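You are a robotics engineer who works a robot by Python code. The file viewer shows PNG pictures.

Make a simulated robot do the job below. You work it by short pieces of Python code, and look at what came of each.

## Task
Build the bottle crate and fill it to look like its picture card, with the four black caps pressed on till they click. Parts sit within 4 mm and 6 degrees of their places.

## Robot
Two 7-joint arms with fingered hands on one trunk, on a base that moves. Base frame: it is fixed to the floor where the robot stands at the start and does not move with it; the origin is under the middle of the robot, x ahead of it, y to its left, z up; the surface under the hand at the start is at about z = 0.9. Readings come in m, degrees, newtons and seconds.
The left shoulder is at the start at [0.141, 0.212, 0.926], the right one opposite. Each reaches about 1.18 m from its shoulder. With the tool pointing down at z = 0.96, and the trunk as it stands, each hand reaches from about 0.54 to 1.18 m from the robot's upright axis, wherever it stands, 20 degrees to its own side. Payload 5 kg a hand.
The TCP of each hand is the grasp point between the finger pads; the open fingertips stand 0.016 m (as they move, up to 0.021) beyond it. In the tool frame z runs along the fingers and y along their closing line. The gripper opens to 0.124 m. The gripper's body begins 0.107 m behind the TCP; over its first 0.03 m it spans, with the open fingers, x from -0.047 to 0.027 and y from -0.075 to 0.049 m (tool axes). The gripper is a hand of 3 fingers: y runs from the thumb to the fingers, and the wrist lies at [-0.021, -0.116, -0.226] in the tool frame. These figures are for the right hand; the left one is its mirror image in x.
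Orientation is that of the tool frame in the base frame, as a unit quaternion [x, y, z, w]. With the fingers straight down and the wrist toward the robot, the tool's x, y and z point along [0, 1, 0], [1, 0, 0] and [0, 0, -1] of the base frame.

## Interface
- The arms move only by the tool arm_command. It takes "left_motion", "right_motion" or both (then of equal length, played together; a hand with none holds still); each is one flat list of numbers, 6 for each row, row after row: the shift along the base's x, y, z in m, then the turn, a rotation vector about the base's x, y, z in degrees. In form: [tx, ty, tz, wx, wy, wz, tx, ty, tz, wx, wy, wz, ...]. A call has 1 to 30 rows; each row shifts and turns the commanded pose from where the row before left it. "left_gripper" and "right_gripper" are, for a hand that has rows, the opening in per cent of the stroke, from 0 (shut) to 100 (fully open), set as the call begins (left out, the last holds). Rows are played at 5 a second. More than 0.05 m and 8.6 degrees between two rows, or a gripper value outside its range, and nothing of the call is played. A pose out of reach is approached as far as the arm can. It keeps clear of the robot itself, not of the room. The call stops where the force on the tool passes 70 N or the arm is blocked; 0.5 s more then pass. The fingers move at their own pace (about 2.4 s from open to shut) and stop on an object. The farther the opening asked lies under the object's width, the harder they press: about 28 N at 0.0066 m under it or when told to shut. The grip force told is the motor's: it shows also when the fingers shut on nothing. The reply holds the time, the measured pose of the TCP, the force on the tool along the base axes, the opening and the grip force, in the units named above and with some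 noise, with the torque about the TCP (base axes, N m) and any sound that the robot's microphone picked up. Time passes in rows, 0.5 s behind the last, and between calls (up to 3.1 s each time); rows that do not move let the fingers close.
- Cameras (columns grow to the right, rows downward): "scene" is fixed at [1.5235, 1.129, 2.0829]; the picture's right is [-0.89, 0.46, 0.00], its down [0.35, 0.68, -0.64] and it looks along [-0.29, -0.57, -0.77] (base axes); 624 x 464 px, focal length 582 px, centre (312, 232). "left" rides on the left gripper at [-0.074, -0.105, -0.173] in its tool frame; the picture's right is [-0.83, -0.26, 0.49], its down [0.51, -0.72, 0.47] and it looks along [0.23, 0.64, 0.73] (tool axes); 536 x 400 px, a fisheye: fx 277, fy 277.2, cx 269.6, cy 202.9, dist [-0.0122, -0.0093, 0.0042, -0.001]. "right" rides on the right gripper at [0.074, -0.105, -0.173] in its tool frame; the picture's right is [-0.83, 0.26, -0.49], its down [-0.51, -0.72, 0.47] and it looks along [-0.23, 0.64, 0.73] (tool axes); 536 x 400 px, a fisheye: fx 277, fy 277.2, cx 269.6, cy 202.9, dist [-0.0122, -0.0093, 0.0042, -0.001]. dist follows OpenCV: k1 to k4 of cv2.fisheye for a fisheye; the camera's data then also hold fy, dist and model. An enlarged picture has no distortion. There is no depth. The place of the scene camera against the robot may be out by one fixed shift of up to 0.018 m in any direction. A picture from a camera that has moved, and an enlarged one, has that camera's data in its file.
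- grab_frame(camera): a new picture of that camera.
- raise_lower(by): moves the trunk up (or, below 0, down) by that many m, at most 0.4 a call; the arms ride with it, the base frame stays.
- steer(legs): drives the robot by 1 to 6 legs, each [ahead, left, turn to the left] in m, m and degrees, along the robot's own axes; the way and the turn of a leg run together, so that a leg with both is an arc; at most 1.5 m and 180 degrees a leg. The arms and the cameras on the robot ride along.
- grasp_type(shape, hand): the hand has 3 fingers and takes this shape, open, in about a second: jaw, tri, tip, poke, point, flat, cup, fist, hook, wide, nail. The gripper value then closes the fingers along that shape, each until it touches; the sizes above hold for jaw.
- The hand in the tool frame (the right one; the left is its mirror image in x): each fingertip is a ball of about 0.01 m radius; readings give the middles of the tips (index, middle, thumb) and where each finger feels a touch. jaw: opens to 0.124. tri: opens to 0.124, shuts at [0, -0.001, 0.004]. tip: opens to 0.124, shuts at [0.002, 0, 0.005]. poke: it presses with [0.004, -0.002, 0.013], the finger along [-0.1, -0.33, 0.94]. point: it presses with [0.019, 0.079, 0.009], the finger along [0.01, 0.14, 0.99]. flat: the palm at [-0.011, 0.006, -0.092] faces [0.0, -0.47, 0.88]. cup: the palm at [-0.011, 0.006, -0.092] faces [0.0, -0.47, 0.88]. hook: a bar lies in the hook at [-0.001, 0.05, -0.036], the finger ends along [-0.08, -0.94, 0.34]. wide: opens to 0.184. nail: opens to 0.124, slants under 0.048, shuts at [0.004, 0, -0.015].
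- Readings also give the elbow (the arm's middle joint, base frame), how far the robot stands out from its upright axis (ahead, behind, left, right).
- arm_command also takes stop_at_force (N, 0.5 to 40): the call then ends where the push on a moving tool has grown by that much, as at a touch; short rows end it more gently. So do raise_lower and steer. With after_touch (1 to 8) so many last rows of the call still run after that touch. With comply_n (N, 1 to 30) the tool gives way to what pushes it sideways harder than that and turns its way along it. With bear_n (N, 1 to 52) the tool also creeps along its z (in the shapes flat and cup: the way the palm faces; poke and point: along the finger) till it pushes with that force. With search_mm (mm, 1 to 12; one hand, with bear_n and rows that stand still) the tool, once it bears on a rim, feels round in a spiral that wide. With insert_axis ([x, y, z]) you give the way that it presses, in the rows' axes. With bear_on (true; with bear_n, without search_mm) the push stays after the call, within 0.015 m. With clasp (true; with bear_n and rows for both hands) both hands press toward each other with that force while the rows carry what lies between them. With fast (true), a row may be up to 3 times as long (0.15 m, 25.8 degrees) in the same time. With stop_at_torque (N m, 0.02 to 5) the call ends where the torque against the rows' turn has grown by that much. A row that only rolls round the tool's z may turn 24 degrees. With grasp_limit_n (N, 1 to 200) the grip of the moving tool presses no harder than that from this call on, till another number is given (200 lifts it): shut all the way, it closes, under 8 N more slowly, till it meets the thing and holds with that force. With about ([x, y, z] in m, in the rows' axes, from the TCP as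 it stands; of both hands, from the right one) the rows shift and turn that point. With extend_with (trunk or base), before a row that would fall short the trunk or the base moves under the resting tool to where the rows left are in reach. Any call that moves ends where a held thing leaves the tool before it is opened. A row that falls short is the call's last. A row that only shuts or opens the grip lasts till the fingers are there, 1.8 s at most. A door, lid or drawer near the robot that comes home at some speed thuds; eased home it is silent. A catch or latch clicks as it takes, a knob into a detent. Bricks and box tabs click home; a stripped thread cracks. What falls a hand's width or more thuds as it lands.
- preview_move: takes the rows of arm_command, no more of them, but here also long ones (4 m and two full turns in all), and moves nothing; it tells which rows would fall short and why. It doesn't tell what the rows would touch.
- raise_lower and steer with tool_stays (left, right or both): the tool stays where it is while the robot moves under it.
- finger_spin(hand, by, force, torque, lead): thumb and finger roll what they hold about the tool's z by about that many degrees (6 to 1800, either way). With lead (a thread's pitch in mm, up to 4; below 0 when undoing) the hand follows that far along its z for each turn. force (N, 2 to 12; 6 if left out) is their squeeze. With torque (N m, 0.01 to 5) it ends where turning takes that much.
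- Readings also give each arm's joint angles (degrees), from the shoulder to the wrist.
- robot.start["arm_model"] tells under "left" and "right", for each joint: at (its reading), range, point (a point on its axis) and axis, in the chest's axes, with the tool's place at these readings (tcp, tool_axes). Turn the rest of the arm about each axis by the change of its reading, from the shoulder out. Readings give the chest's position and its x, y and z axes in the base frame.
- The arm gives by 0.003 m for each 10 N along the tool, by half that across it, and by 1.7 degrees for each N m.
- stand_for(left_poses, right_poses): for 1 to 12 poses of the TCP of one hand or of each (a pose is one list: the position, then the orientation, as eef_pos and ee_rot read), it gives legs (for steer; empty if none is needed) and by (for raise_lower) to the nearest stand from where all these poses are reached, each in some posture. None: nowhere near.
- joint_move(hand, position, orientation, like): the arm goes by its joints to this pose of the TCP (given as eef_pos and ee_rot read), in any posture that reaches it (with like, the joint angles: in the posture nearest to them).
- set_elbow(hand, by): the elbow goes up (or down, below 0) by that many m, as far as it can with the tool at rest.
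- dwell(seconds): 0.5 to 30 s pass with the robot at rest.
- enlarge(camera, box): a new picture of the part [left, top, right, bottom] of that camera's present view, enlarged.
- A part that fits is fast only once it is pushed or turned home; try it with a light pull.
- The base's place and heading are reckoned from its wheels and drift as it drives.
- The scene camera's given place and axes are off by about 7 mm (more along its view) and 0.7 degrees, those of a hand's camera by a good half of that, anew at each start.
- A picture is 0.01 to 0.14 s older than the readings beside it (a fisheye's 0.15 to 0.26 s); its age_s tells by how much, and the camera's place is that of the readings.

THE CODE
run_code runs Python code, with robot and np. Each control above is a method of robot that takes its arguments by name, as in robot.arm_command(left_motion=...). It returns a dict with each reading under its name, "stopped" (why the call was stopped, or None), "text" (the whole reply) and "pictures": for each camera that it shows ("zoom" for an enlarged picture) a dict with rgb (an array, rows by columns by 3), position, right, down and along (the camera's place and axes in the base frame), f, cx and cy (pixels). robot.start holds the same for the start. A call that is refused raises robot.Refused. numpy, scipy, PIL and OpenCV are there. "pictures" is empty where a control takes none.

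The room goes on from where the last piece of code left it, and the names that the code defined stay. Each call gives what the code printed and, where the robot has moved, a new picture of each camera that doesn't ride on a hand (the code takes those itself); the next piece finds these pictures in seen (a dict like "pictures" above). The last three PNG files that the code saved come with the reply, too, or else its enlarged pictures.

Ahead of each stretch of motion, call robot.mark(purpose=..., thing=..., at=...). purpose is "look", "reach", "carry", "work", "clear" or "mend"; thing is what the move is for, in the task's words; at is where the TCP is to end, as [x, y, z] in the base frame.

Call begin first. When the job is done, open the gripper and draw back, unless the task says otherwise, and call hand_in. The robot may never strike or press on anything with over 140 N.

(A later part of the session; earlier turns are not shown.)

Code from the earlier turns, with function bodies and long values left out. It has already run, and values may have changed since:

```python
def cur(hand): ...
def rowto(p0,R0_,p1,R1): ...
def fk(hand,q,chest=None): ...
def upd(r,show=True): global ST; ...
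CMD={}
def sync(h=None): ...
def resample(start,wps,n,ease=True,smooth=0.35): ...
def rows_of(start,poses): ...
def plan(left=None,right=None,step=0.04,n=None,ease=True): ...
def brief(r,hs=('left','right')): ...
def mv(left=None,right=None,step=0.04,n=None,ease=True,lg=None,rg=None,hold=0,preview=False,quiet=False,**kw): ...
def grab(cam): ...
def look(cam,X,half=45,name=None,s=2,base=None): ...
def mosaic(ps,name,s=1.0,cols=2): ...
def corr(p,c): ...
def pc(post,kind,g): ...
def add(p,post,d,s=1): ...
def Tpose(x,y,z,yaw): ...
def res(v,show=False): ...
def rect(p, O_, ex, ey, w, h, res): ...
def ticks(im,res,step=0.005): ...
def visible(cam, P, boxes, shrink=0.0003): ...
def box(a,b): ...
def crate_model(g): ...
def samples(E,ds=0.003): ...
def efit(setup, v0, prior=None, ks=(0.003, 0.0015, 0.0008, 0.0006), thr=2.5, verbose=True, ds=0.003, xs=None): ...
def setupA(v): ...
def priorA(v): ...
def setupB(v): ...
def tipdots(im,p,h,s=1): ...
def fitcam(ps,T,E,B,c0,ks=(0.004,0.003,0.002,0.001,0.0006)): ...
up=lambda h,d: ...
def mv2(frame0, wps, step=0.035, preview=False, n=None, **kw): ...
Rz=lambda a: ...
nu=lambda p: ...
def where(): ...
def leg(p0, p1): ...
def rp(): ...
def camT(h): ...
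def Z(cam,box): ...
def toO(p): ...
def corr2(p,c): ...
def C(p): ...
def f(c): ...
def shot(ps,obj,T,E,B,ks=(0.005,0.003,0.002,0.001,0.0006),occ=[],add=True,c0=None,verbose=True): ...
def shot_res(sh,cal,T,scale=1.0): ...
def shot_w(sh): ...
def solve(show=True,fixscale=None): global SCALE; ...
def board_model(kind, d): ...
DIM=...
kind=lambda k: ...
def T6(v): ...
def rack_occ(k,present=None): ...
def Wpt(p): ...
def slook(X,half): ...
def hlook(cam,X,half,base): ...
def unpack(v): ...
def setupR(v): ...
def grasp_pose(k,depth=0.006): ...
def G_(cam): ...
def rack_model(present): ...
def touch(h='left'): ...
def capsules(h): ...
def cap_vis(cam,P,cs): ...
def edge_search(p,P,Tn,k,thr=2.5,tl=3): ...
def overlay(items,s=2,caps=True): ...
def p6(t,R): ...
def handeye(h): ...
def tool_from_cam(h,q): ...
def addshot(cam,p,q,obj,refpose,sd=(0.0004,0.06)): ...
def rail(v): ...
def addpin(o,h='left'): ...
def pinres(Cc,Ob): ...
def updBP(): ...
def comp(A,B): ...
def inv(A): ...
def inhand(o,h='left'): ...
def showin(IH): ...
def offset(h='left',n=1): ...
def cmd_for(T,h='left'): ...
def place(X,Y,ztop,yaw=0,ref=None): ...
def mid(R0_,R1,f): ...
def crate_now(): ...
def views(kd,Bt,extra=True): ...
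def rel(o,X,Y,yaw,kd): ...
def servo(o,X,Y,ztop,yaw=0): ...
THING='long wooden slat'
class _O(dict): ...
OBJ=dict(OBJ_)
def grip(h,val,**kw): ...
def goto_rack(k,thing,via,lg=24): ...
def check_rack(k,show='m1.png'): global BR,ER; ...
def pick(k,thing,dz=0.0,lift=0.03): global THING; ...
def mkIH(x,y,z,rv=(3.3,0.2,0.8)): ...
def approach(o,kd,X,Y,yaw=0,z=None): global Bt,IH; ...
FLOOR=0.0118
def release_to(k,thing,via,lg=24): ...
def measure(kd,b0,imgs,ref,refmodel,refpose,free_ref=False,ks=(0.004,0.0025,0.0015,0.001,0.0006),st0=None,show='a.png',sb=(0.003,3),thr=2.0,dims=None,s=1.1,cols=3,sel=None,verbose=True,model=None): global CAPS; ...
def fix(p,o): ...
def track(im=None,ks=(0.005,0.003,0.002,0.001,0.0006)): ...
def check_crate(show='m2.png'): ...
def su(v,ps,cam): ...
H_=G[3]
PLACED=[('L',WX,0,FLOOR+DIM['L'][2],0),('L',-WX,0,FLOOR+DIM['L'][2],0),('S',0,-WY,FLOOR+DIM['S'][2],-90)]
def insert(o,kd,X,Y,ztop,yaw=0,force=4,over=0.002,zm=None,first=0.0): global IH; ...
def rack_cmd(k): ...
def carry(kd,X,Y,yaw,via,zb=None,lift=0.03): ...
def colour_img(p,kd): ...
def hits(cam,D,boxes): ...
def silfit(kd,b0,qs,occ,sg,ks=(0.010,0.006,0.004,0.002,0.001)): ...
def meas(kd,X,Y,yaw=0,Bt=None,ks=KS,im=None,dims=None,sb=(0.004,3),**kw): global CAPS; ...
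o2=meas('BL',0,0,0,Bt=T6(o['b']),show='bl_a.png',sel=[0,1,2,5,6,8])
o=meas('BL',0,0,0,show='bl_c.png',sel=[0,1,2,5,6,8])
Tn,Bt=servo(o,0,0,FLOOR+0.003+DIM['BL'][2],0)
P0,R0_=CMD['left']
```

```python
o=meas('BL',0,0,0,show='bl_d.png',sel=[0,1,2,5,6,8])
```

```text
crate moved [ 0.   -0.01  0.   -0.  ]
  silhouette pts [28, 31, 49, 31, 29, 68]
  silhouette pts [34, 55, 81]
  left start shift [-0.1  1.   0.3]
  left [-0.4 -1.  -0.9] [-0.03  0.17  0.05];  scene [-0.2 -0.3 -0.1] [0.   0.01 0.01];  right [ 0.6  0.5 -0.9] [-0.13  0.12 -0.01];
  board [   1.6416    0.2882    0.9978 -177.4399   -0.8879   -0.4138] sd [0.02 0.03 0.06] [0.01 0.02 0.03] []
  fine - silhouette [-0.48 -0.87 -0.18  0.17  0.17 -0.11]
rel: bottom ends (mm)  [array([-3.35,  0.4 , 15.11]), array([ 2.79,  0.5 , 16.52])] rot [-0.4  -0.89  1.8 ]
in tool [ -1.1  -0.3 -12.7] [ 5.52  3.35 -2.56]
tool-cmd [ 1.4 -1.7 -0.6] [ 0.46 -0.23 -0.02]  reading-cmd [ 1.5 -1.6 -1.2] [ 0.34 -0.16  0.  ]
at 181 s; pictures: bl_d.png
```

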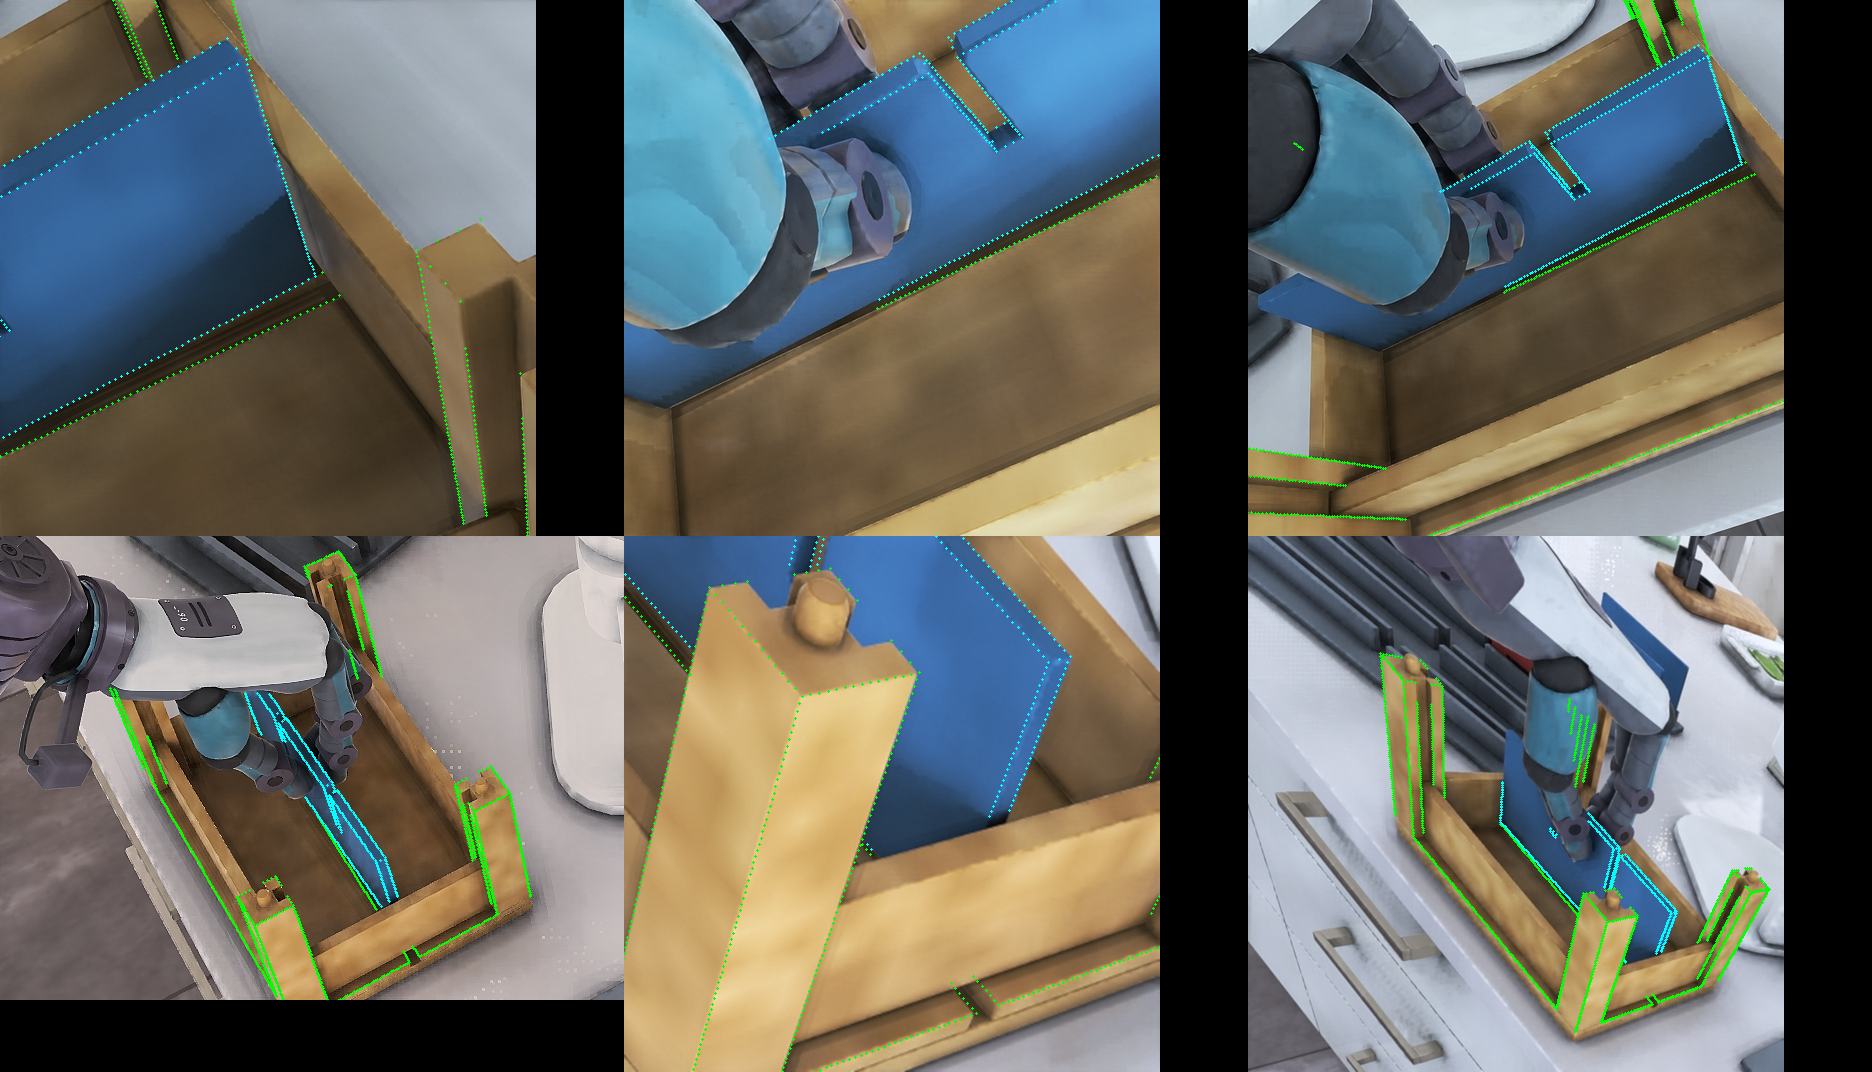

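```python
OBJ['crate1']=o['ref']; IH=inhand(o)
Tn,Bt=servo(o,0,0,FLOOR+0.002+DIM['BL'][2],0)
robot.mark(purpose='carry',thing=THING,at=list(map(float,Tn[0])))
P0,R0_=CMD['left']
print(Tn[0]-P0)
r=mv(left=Tn,n=2)
```

```text
[-0.0013  0.001  -0.0021]
t=181.7 stopped=None
 left p=[1.6381, 0.29, 0.9831] F=[0.4, -0.3, -0.7] T=[0.01, -0.02, -0.02] w=0.0003 g=26.5 q=[104.8, 31.2, -94.0, 122.5, 37.0, -85.2, 93.6] elb=[1.7966, -0.1877, 1.2255]
  * left_touch: [[-0.0066, 0.0027, 0.0049], [0.0167, 0.0008, 0.0023], [-0.0002, -0.0043, 0.0047]]
  * left joints allow a turn about the tool's z of: [250.0, -80.0]
at 182 s; pictures: scene
```

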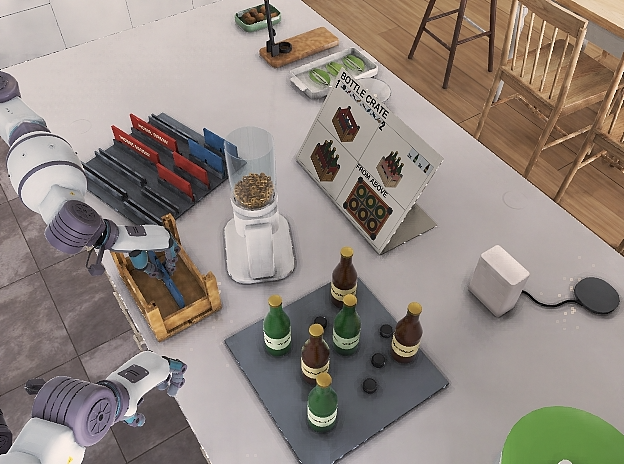

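```python
o=meas('BL',0,0,0,show='bl_e.png',sel=[0,1,2,5,6,8])
```

```text
crate moved [0.01 0.   0.   0.  ]
  silhouette pts [26, 22, 48, 28, 24, 62]
  silhouette pts [32, 51, 79]
  left start shift [-0.4  0.3  1.3]
  left [ 0.5  0.3 -1.2] [-0.06  0.45  0.35];  scene [-0.2 -0.3 -0.1] [0.01 0.   0.01];  right [ 0.7  0.5 -0.6] [-0.11  0.1  -0.02];
  board [   1.6397    0.2886    0.9951 -179.3036    0.0147   -0.2664] sd [0.02 0.03 0.06] [0.01 0.02 0.04] []
  fine - silhouette [-0.63 -0.65 -0.75 -0.05 -0.14 -0.75]
rel: bottom ends (mm)  [array([ 0.52,  0.22, 12.71]), array([ 0.29,  0.22, 13.62])] rot [-0.27  0.01 -0.07]
in tool [ -0.4   0.4 -11.6] [ 5.72  2.85 -2.17]
tool-cmd [ 1.8 -1.9 -0.1] [ 0.23 -0.07  0.34]  reading-cmd [ 0.9 -0.6 -0.6] [-0.03 -0.02 -0.13]
at 182 s; pictures: bl_e.png
```

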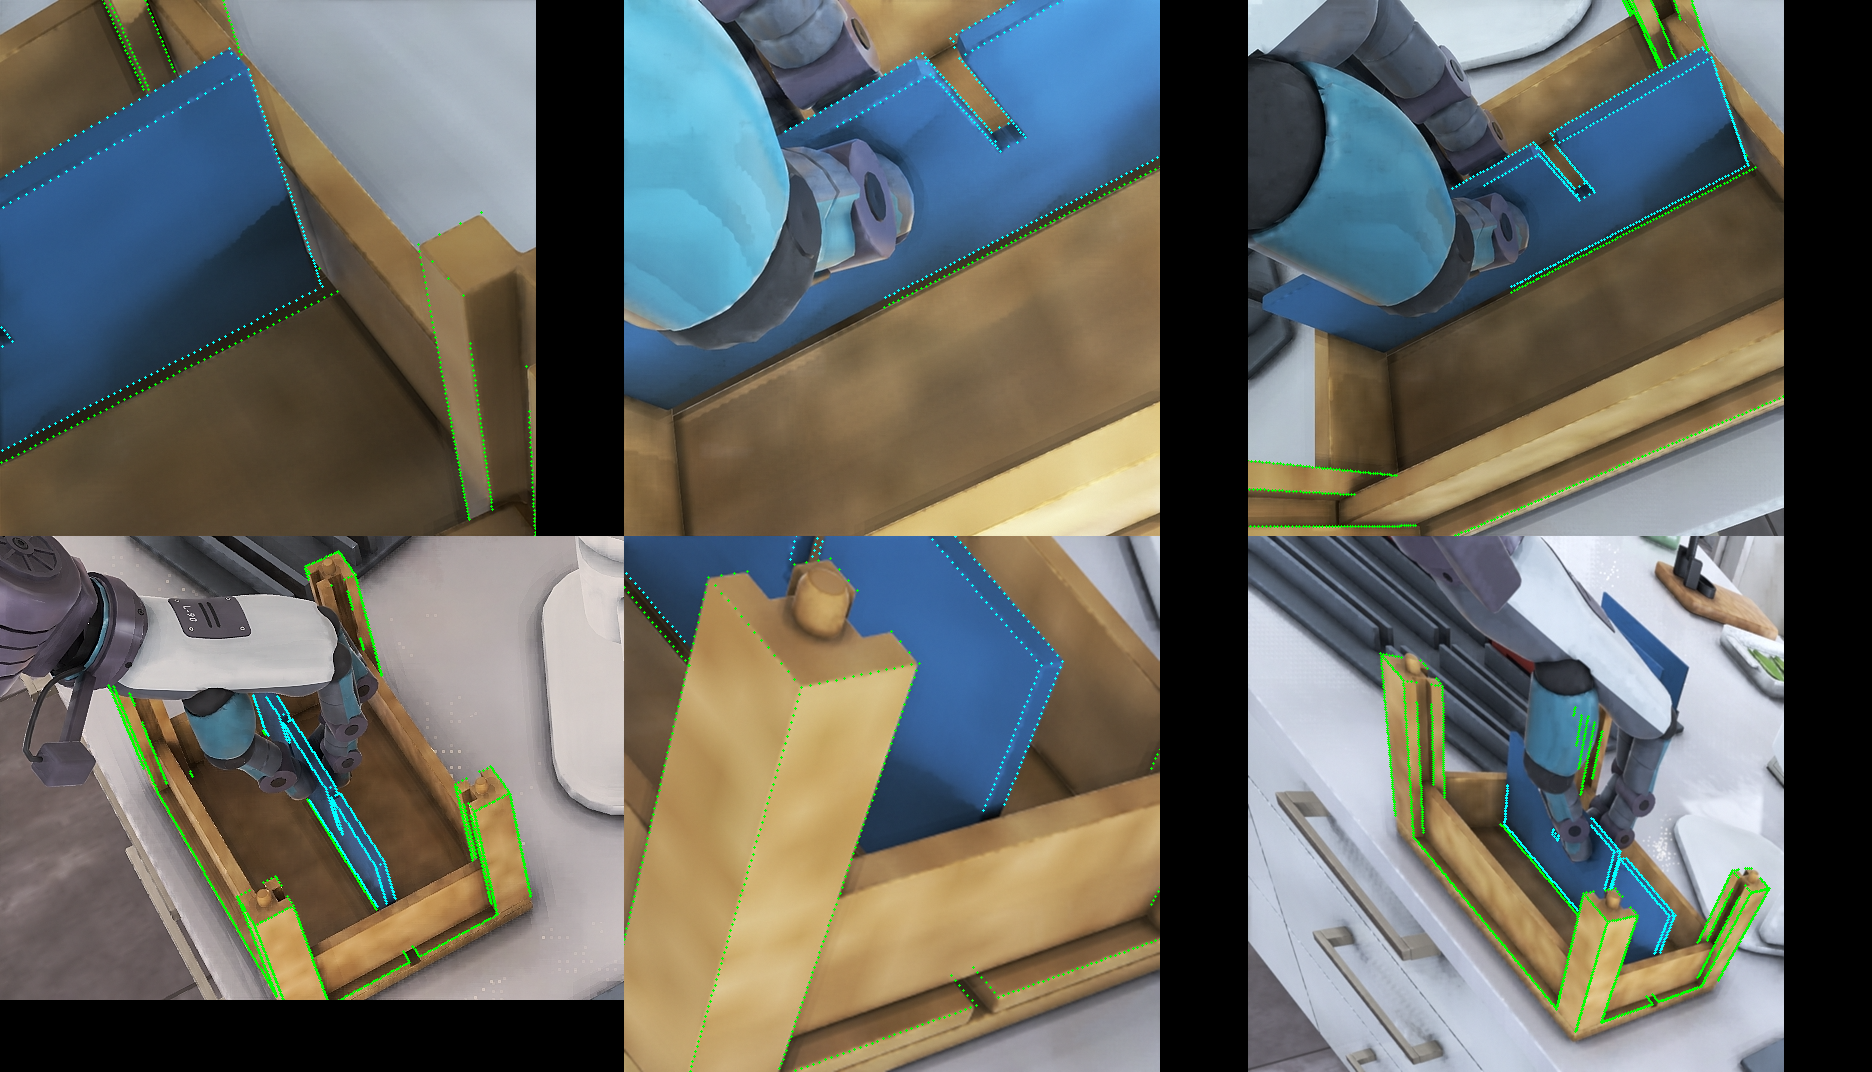

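```python
ZBL=FLOOR-0.0058+DIM['BL'][2]
Bt=insert(o,'BL',0,0,ZBL,0,zm=FLOOR,over=0.003)
```

```text
t=183.1 stopped=None
 left p=[1.6385, 0.2904, 0.9728] F=[-0.2, -0.1, 1.5] T=[0.02, -0.03, 0.0] w=0.0002 g=26.1 q=[104.7, 30.9, -94.9, 122.0, 36.7, -84.9, 94.1] elb=[1.7983, -0.1874, 1.2214]
  * left_touch: [[-0.0071, 0.0021, 0.0046], [0.0157, 0.001, 0.0037], [0.0001, -0.0036, 0.0042]]
  * left joints allow a turn about the tool's z of: [250.0, -80.0]
short of the target by mm -3.0
at 183 s; pictures: scene
```

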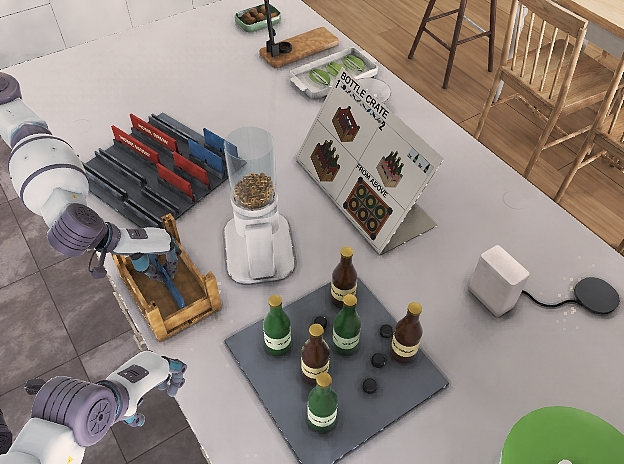

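```python
o=meas('BL',0,0,0,Bt=Bt,show='bl_f.png',sel=[0,1,2,5,6,8])
```

```text
crate moved [-0.01 -0.03  0.   -0.01]
  silhouette pts [24, 24, 43, 20, 7, 43]
  silhouette pts [27, 42, 69]
  left start shift [-0.2  0.3  0.1]
  left [ 0.3 -1.  -0. ] [ 0.15  0.19 -0.15];  scene [-0.1 -0.3 -0.1] [ 0.01 -0.    0.  ];  right [ 0.5  0.4 -0.3] [-0.06  0.06 -0.02];
  board [   1.6396    0.2894    0.9871 -179.4842    0.0979   -0.1861] sd [0.03 0.03 0.07] [0.01 0.04 0.04] []
  fine - silhouette [-0.49 -0.09 -0.2  -0.04  0.05 -0.42]
rel: bottom ends (mm)  [array([ 0.7 , -0.57,  4.81]), array([-0.12, -0.56,  5.45])] rot [-0.19  0.1  -0.24]
in tool [ -0.3   0.1 -12.2] [ 5.7   2.8  -2.37]
tool-cmd [ 0.9 -1.4  1.4] [ 0.36 -0.17 -0.1 ]  reading-cmd [ 0.9 -0.7 -0.7] [ 0.09 -0.36  0.13]
at 183 s; pictures: bl_f.png
```

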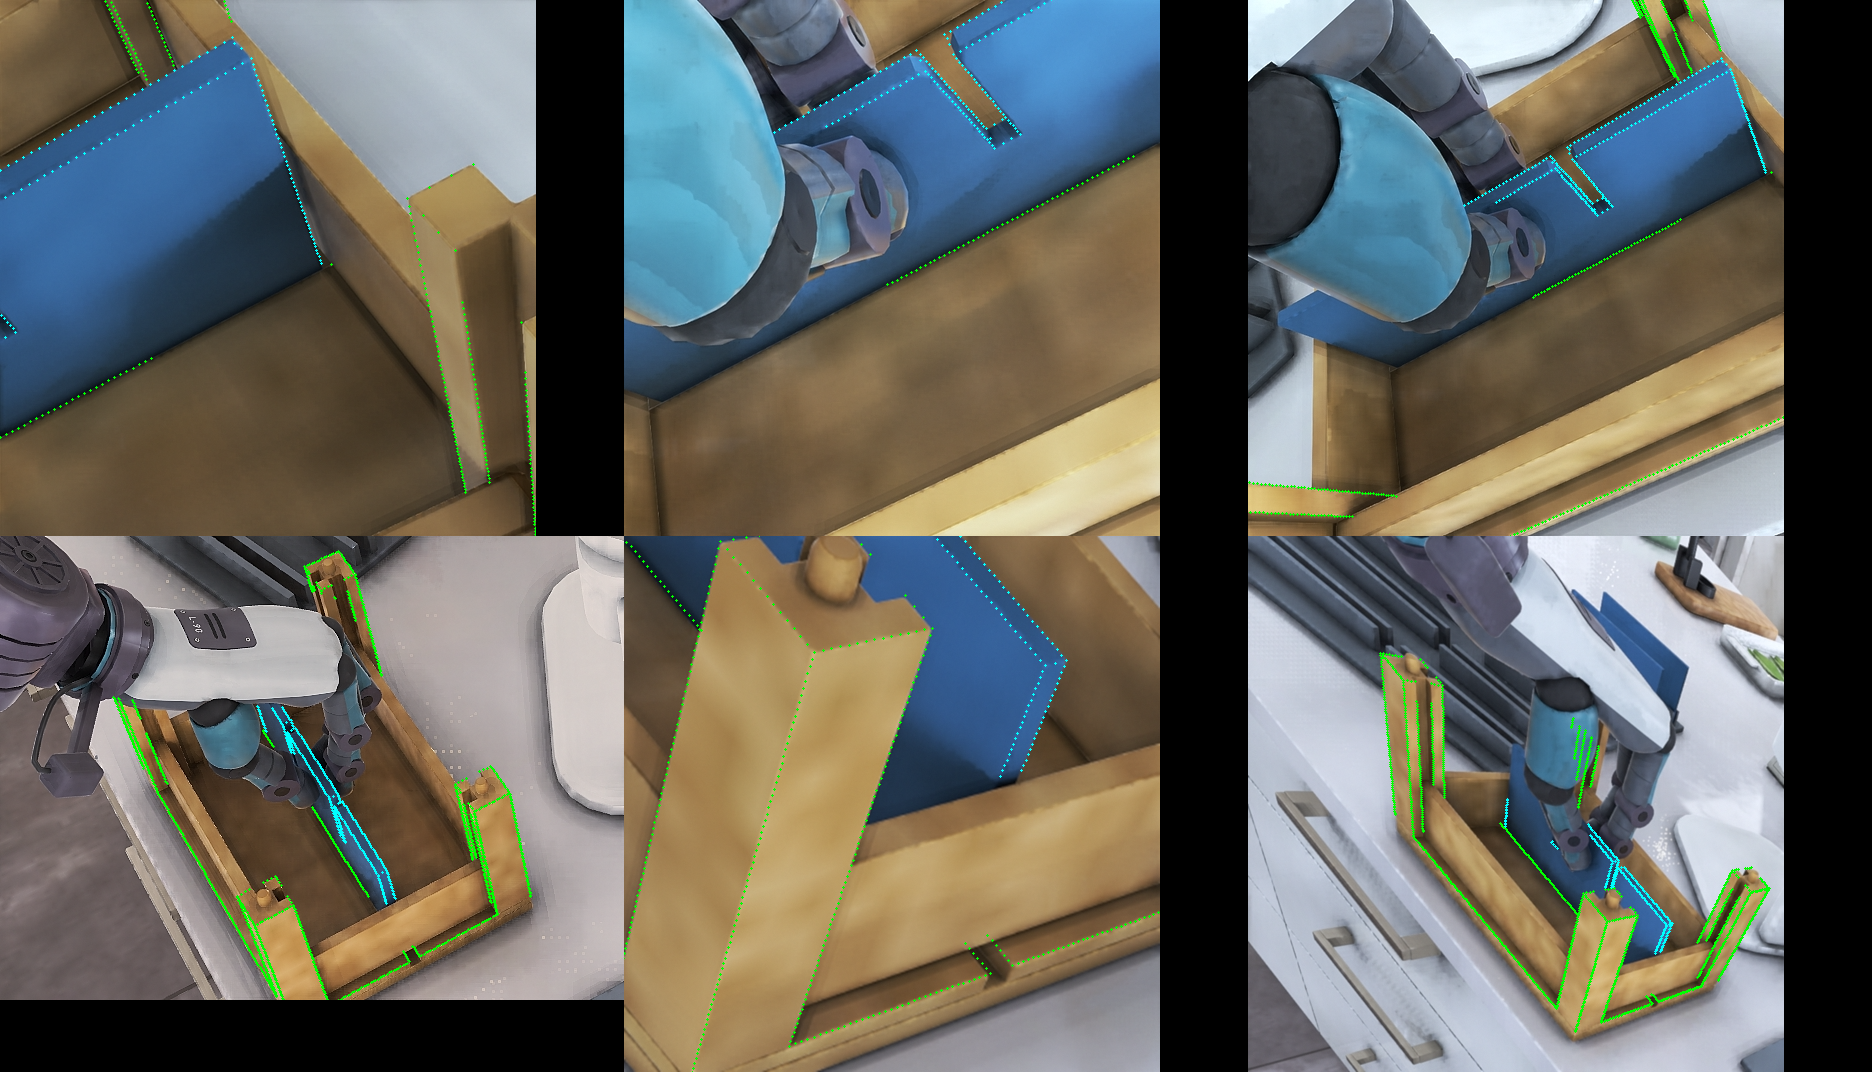

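```python
OBJ['crate1']=o['ref']
PLACED.append(('BL',0,-0.0005,FLOOR-0.0062+DIM['BL'][2],0))
r=release_to('BS2','short blue divider',lambda P0:[(P0+[0,0,0.05],0),(P0+[0,-0.005,0.10],0.05),((1.56,0.10,1.09),0.6),((1.40,0.0,1.08),1.0)],lg=18)
```

```text
t=184.5 stopped=None
 left p=[1.6379, 0.2903, 0.9722] F=[0.1, -0.1, 0.2] T=[0.03, 0.01, -0.01] w=0.0248 g=0.1 q=[104.7, 30.9, -95.0, 122.0, 36.7, -84.8, 94.1] elb=[1.7983, -0.1874, 1.2214]
  * left_mean force: [0.31, -0.26, 1.17]
  * right_mean force: [-0.2, 0.0, -0.24]
  * left joints allow a turn about the tool's z of: [250.0, -80.0]
t=188.8 stopped=None
 left p=[1.3012, -0.0246, 0.9835] F=[-0.3, -0.1, -0.4] T=[0.0, 0.05, 0.0] w=0.0241 g=0.0 q=[106.6, 34.3, -88.8, 66.1, 55.8, -63.6, 58.0] elb=[1.8108, -0.2093, 1.2413]
  * left joints allow a turn about the tool's z of: [80.0, -80.0]
t=189.7 stopped=None
 left p=[1.3001, -0.0251, 0.9689] F=[0.2, -0.8, -0.3] T=[0.02, -0.01, 0.05] w=0.0241 g=0.1 q=[105.6, 34.1, -88.7, 66.0, 55.0, -62.9, 58.4] elb=[1.8095, -0.2102, 1.2348]
  * left joints allow a turn about the tool's z of: [80.0, -70.0]
at 190 s; pictures: scene
```

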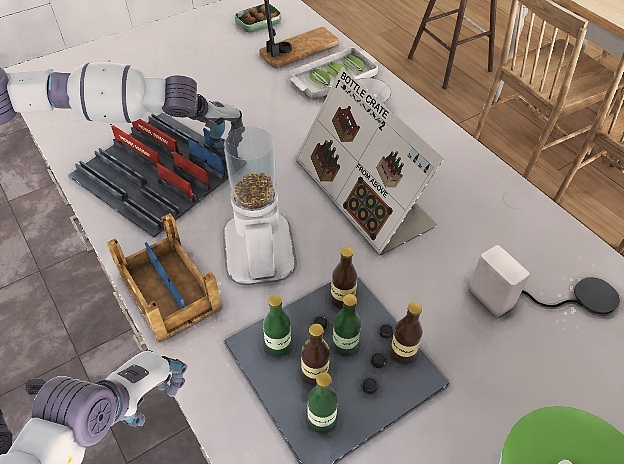

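```python
oo=check_rack('BS2',show='r_bs2.png'); check_crate(show='c_bl.png')
```

```text
left [-0.8 -2.9 -0.9] [-0.11  0.06  0.25];  scene [ 0.1 -0.1  0.4] [-0.02  0.    0.02];
in tool [ 27.2  -2.4 -11.9] [-0.24  0.08  0.32]
tool-cmd [ 1.  -6.8 -0.9] [ 0.16 -0.21  0.02]
  crate [  1.6402   0.2894   0.9025 180.7422] moved [ 0.14  0.22  0.   -0.01]
at 190 s; pictures: c_bl.png
```

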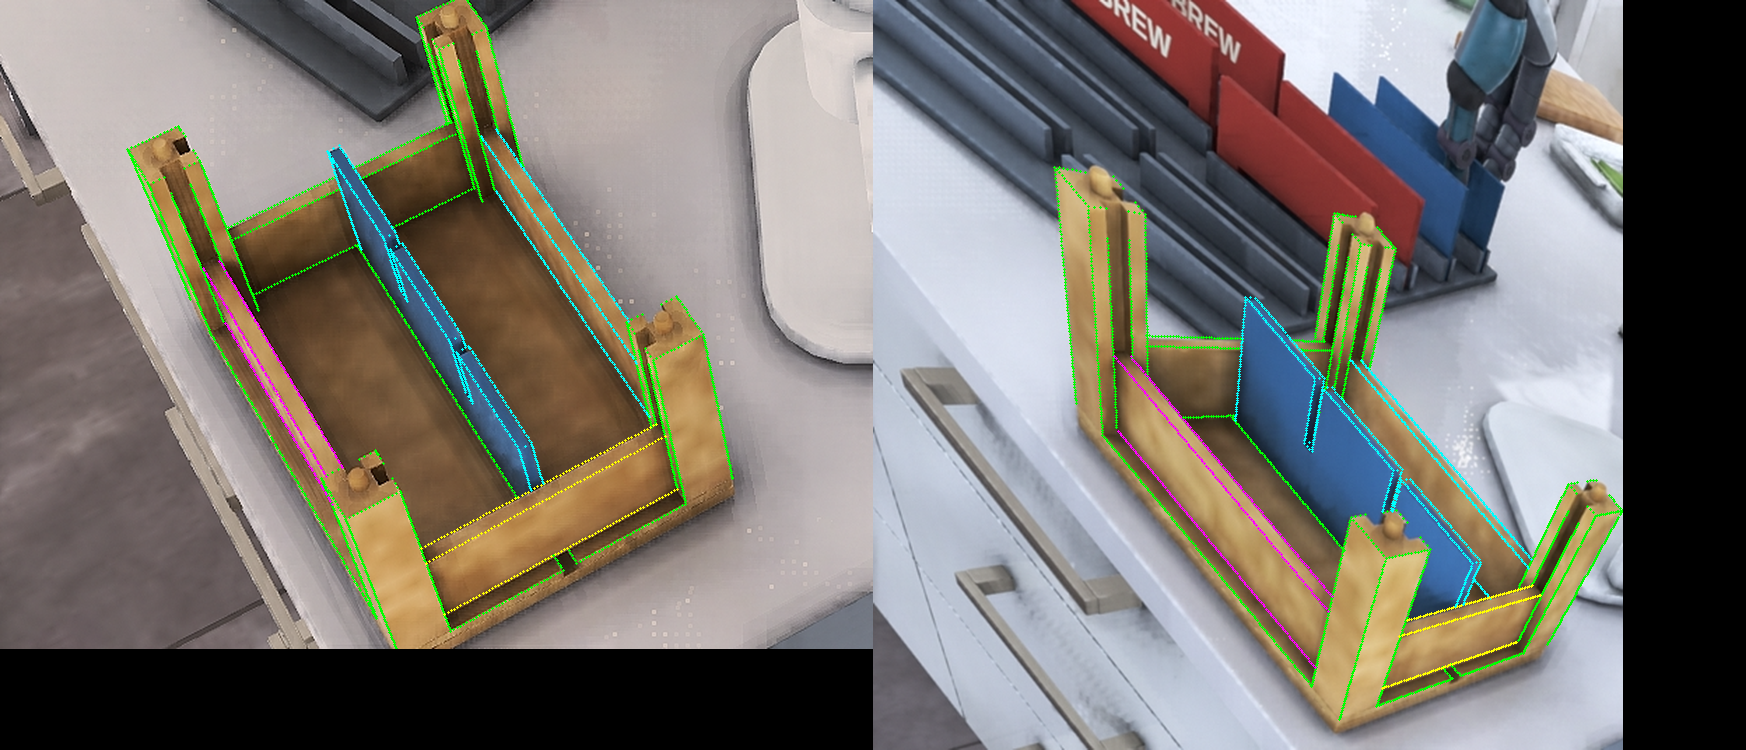

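View /workdir/runs/start0/r_bs2.png

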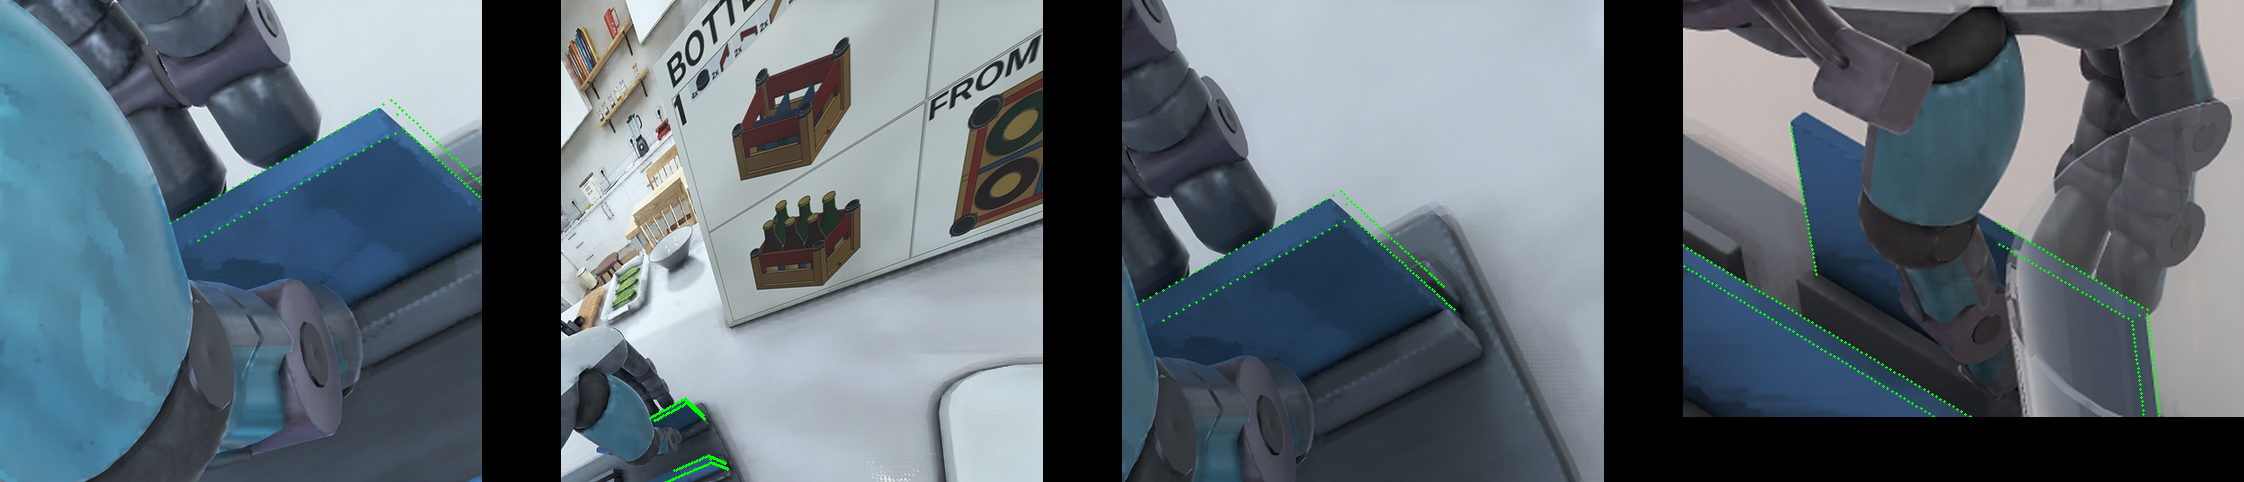

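```python
P0,R0_=CMD['left']
THING='short blue divider'
r=mv(left=(P0+R0_.apply([-0.005,-0.002,0]),R0_),n=1,lg=0,grasp_limit_n=26,quiet=True)
r=pick('BS2',THING)
IH=mkIH(0.034,-0.001,-0.012,(3.5,0.5,0))
Bh=place(0,-0.034,H_+0.011+DIM['BS'][2],-90); Th=cmd_for(comp(Bh,inv(IH))); print(Th[0],Th[1].as_matrix())
```

```text
t=191.4 stopped=None
 left p=[1.3001, -0.0188, 0.9675] F=[-2.2, -1.4, 0.3] T=[0.0, 0.08, -0.06] w=0.003 g=25.8 q=[105.5, 33.8, -88.7, 66.1, 54.6, -63.1, 59.0] elb=[1.806, -0.2073, 1.2367]
  * left_mean force: [-1.14, -0.24, 0.4]
  * left_touch: [[-0.0059, 0.0029, 0.0047], [0.015, 0.0023, 0.0048], [0.0015, -0.0042, 0.0013]]
  * right_mean force: [0.16, -0.01, 0.08]
  * left joints allow a turn about the tool's z of: [80.0, -70.0]
[1.6729 0.326  1.0973] [[-0.9999 -0.0147  0.0043]
 [-0.0144  0.9981  0.0594]
 [-0.0052  0.0594 -0.9982]]
at 191 s; pictures: scene
```

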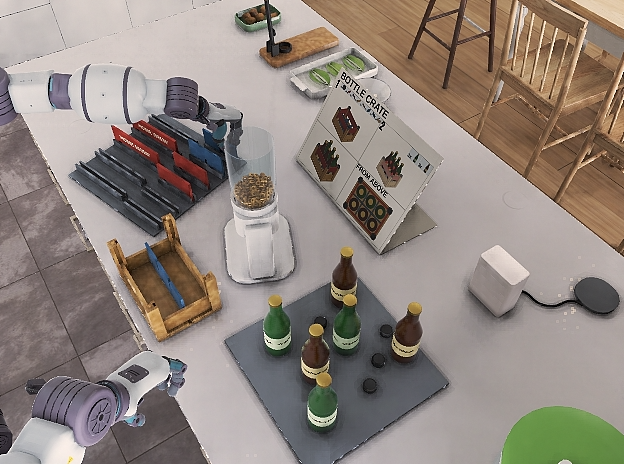

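```python
ZB=PLACED[-1][3]; print(ZB)
r=carry('BS',0,-0.034,-90,lambda P0,Pt:[(P0+[0.003,0,0.085],0.0),((1.46,0.05,1.11),0.45),((1.63,0.19,1.12),0.92),(Pt+[0,-0.02,0.05],1.0)],zb=ZB+0.008)
```

```text
0.0851
t=193.1 stopped=None
 left p=[1.3005, -0.0197, 0.9975] F=[0.2, 0.2, -1.1] T=[0.04, 0.02, 0.0] w=0.0014 g=26.2 q=[107.3, 34.0, -88.5, 66.7, 55.8, -65.0, 58.6] elb=[1.81, -0.2066, 1.2491]
  * left_touch: [[-0.0094, 0.0014, 0.0035], [0.0161, 0.0021, 0.0051], [0.0, -0.0051, 0.0031]]
  * left joints allow a turn about the tool's z of: [80.0, -80.0]
t=198.4 stopped=None
 left p=[1.6739, 0.3258, 1.0581] F=[0.4, -0.7, 0.0] T=[-0.01, -0.03, 0.02] w=0.0017 g=25.9 q=[104.5, 34.6, -81.2, 109.3, 97.3, -57.5, -18.4] elb=[1.8135, -0.2165, 1.2343]
  * left_touch: [[-0.0082, 0.0022, 0.0037], [0.0153, 0.0021, 0.0045], [0.0, -0.0042, 0.003]]
  * left joints allow a turn about the tool's z of: [160.0, -170.0]
at 198 s; pictures: scene
```

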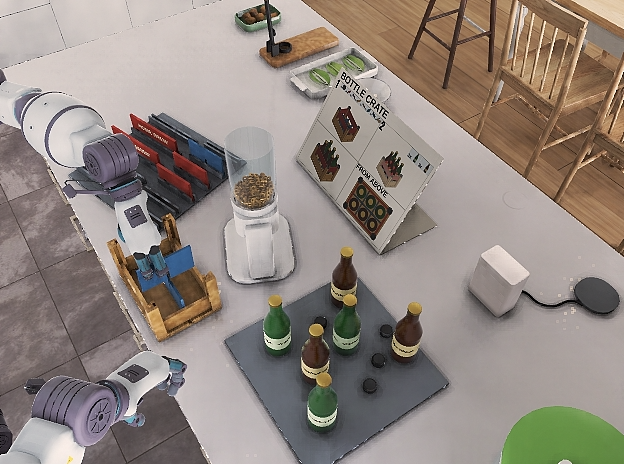

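```python
o=meas('BS',0,-0.034,-90,show='bs_a.png',sel=[0,1,2,5,6,8])
```

```text
crate moved [-0.07  0.04  0.    0.  ]
  silhouette pts [59, 71, 110, 13, 48, 54]
  silhouette pts [42, 42, 41]
  left start shift [4.1 0.1 4.5]
  left [-0.9 -2.3  1.3] [ 0.96 -0.45  0.47];  scene [-0.2 -0.   0.4] [-0.01 -0.01  0.  ];  right [-0.5 -0.6  0.3] [ 0.08 -0.13 -0.04];
  board [ 1.6381  0.3252  1.0695 92.1328  0.023  -1.7142] sd [0.03 0.06 0.06] [0.02 0.03 0.03] []
  fine - silhouette [-0.21 -0.35  1.27 -0.18 -1.27 -0.81]
rel: bottom ends (mm)  [array([ 0.32, -0.63, 91.41]), array([ 3.44, -0.53, 95.26])] rot [-1.71  0.    1.39]
in tool [37.5  2.7 -5.1] [ 3.74 -1.4  -0.83]
tool-cmd [ 2.7 -2.3  7.7] [0.33 0.01 0.52]  reading-cmd [ 1.  -0.2  1.4] [-0.08 -0.18 -0.04]
at 198 s; pictures: bs_a.png
```

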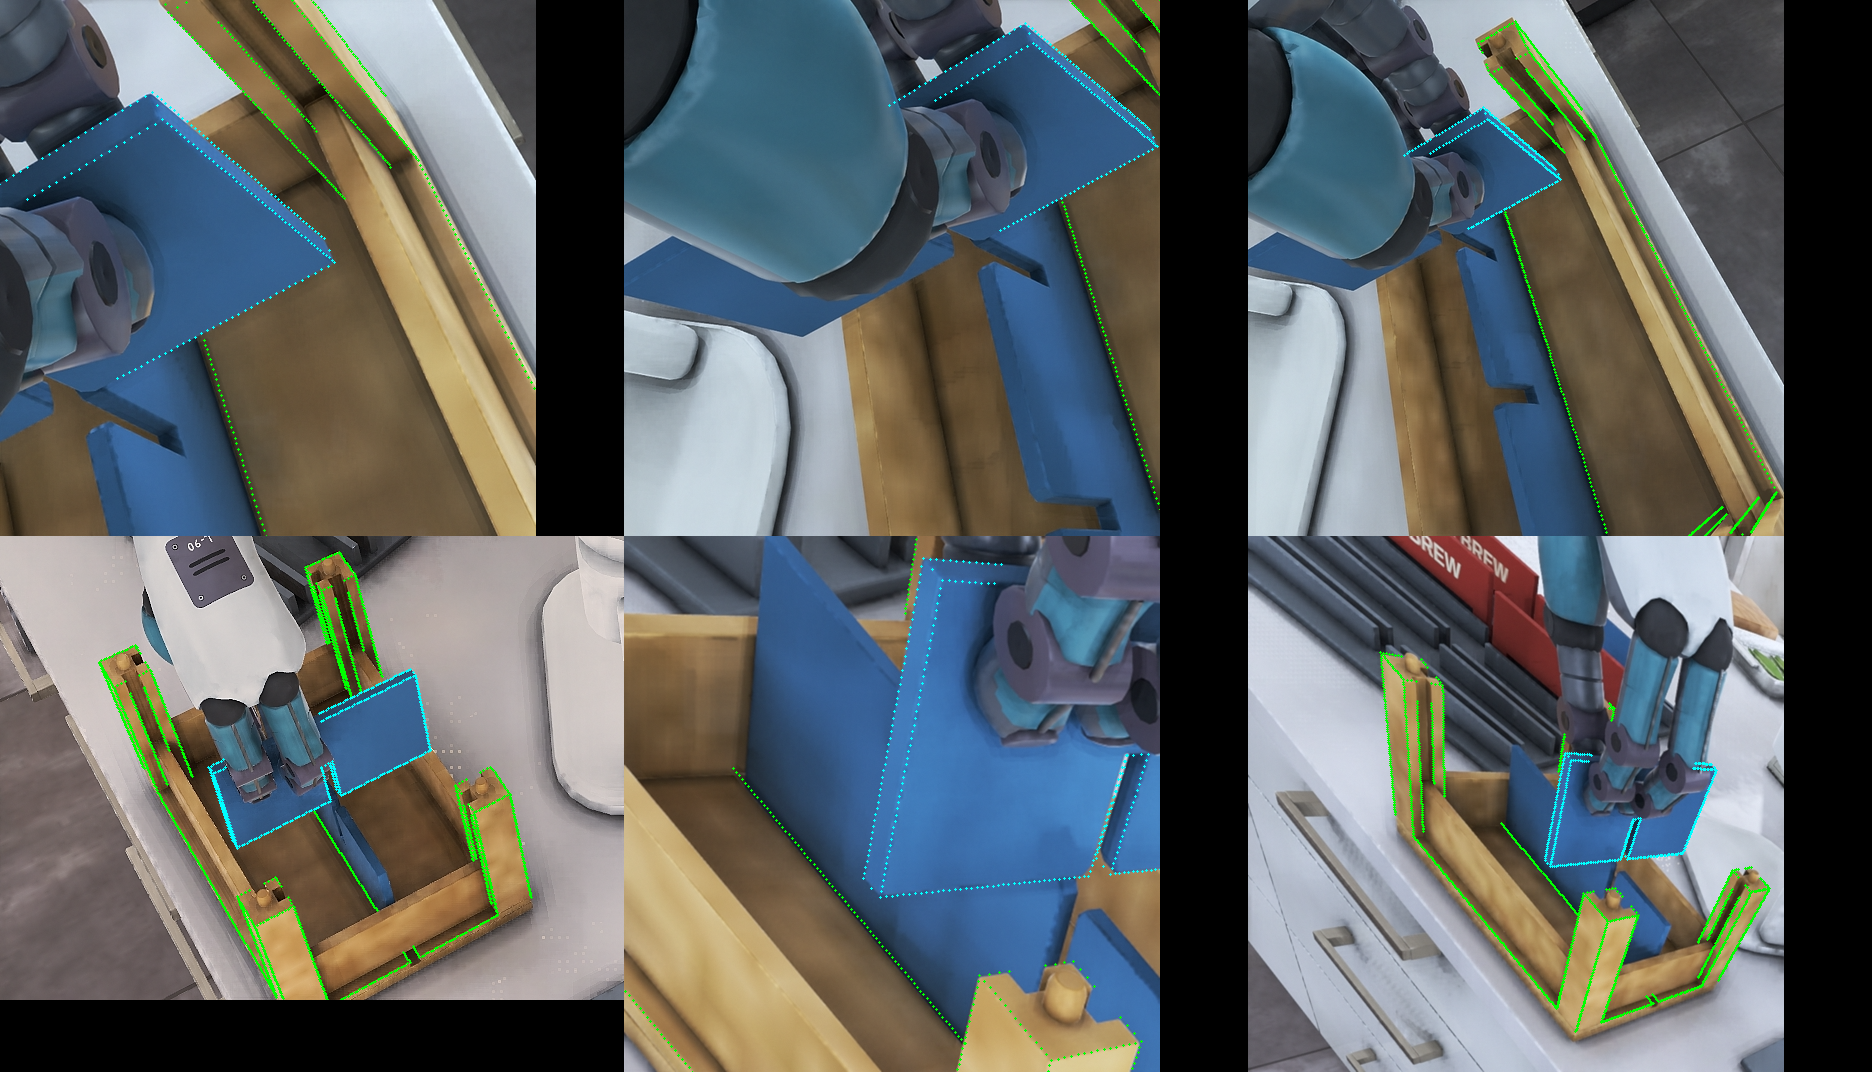

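```python
def meas_placed(j,o=None,held=None,show='pl.png',cams=('scene','right'),dims=None,pts=None):
    kd,X,Y,zt,yaw=PLACED[j]; Bt=place(X,Y,zt,yaw); t,R=Bt; L,_,H=DIM[kd][:3]
    save=PLACED.pop(j); Er,Br=crate_now(); PLACED.insert(j,save)
    if held is not None:
        l=comp(inv(Tpose(*OBJ['crate1'])),T6(o['b'])); E,B=board_model(held,DIM[held])
        for lo,hi in B:
            c=np.array([[a,b,c_] for a in(lo[0],hi[0]) for b in(lo[1],hi[1]) for c_ in(lo[2],hi[2])]); c=l[0]+l[1].apply(c); Br=Br+[(c.min(0)-0.001,c.max(0)+0.001)]
    e=lambda s_,z:t+R.apply([0,s_*L/2,-z*H]); tc=OBJ['crate1'][:3]
    Rb_=G_('right'); im=[slook(e(-0.6,0.4),22),slook(e(0.6,0.4),22),slook(tc+[0,0,0.08],62)]
    if 'right' in cams: im+=[hlook('right',e(-0.6,0.4),30,Rb_),hlook('right',e(0.6,0.4),30,Rb_),hlook('right',tc+[0,0,0.08],85,Rb_)]
    if 'left' in cams:
        Lb_=G_('left'); im+=[hlook('left',e(-0.3,0.3),55,Lb_),hlook('left',e(0.4,0.3),55,Lb_),hlook('left',tc+[0,0,0.06],110,Lb_)]
    oo=measure(kd,p6(*Bt),im,'crate1',(Er,Br),OBJ['crate1'],s=1.0,ks=(0.002,0.0015,0.001,0.001,0.0006),show=show,dims=dims)
    rel(oo,X,Y,yaw,kd); oo['imgs']=im; return oo
OBJ['crate1']=o['ref']
ob=meas_placed(4,o,'BS',cams=('scene','right','left'),show='pl_a.png')
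T=tool_from_cam('left',ob['left']); print('tool-cmd',((T[0]-CMD['left'][0])*1e3).round(1),(T[1]*CMD['left'][1].inv()).as_rotvec(degrees=True).round(2))
```

```text
scene [-0.1 -0.1 -0. ] [ 0.   -0.01 -0.01];  right [0.4 0.7 0. ] [-0.06  0.11  0.03];  left [-0.2  2.8  0.1] [-0.19  0.02 -0.05];
  board [   1.6401    0.2898    0.9863 -179.5968    0.0467   -0.138 ] sd [0.03 0.03 0.06] [0.02 0.05 0.03] []
rel: bottom ends (mm)  [array([ 0.55, -0.08,  4.07]), array([-0.62, -0.08,  4.55])] rot [-0.14  0.05 -0.34]
tool-cmd [1.  1.6 0.5] [-0.3  -0.24  0.01]
at 198 s; pictures: pl_a.png
```

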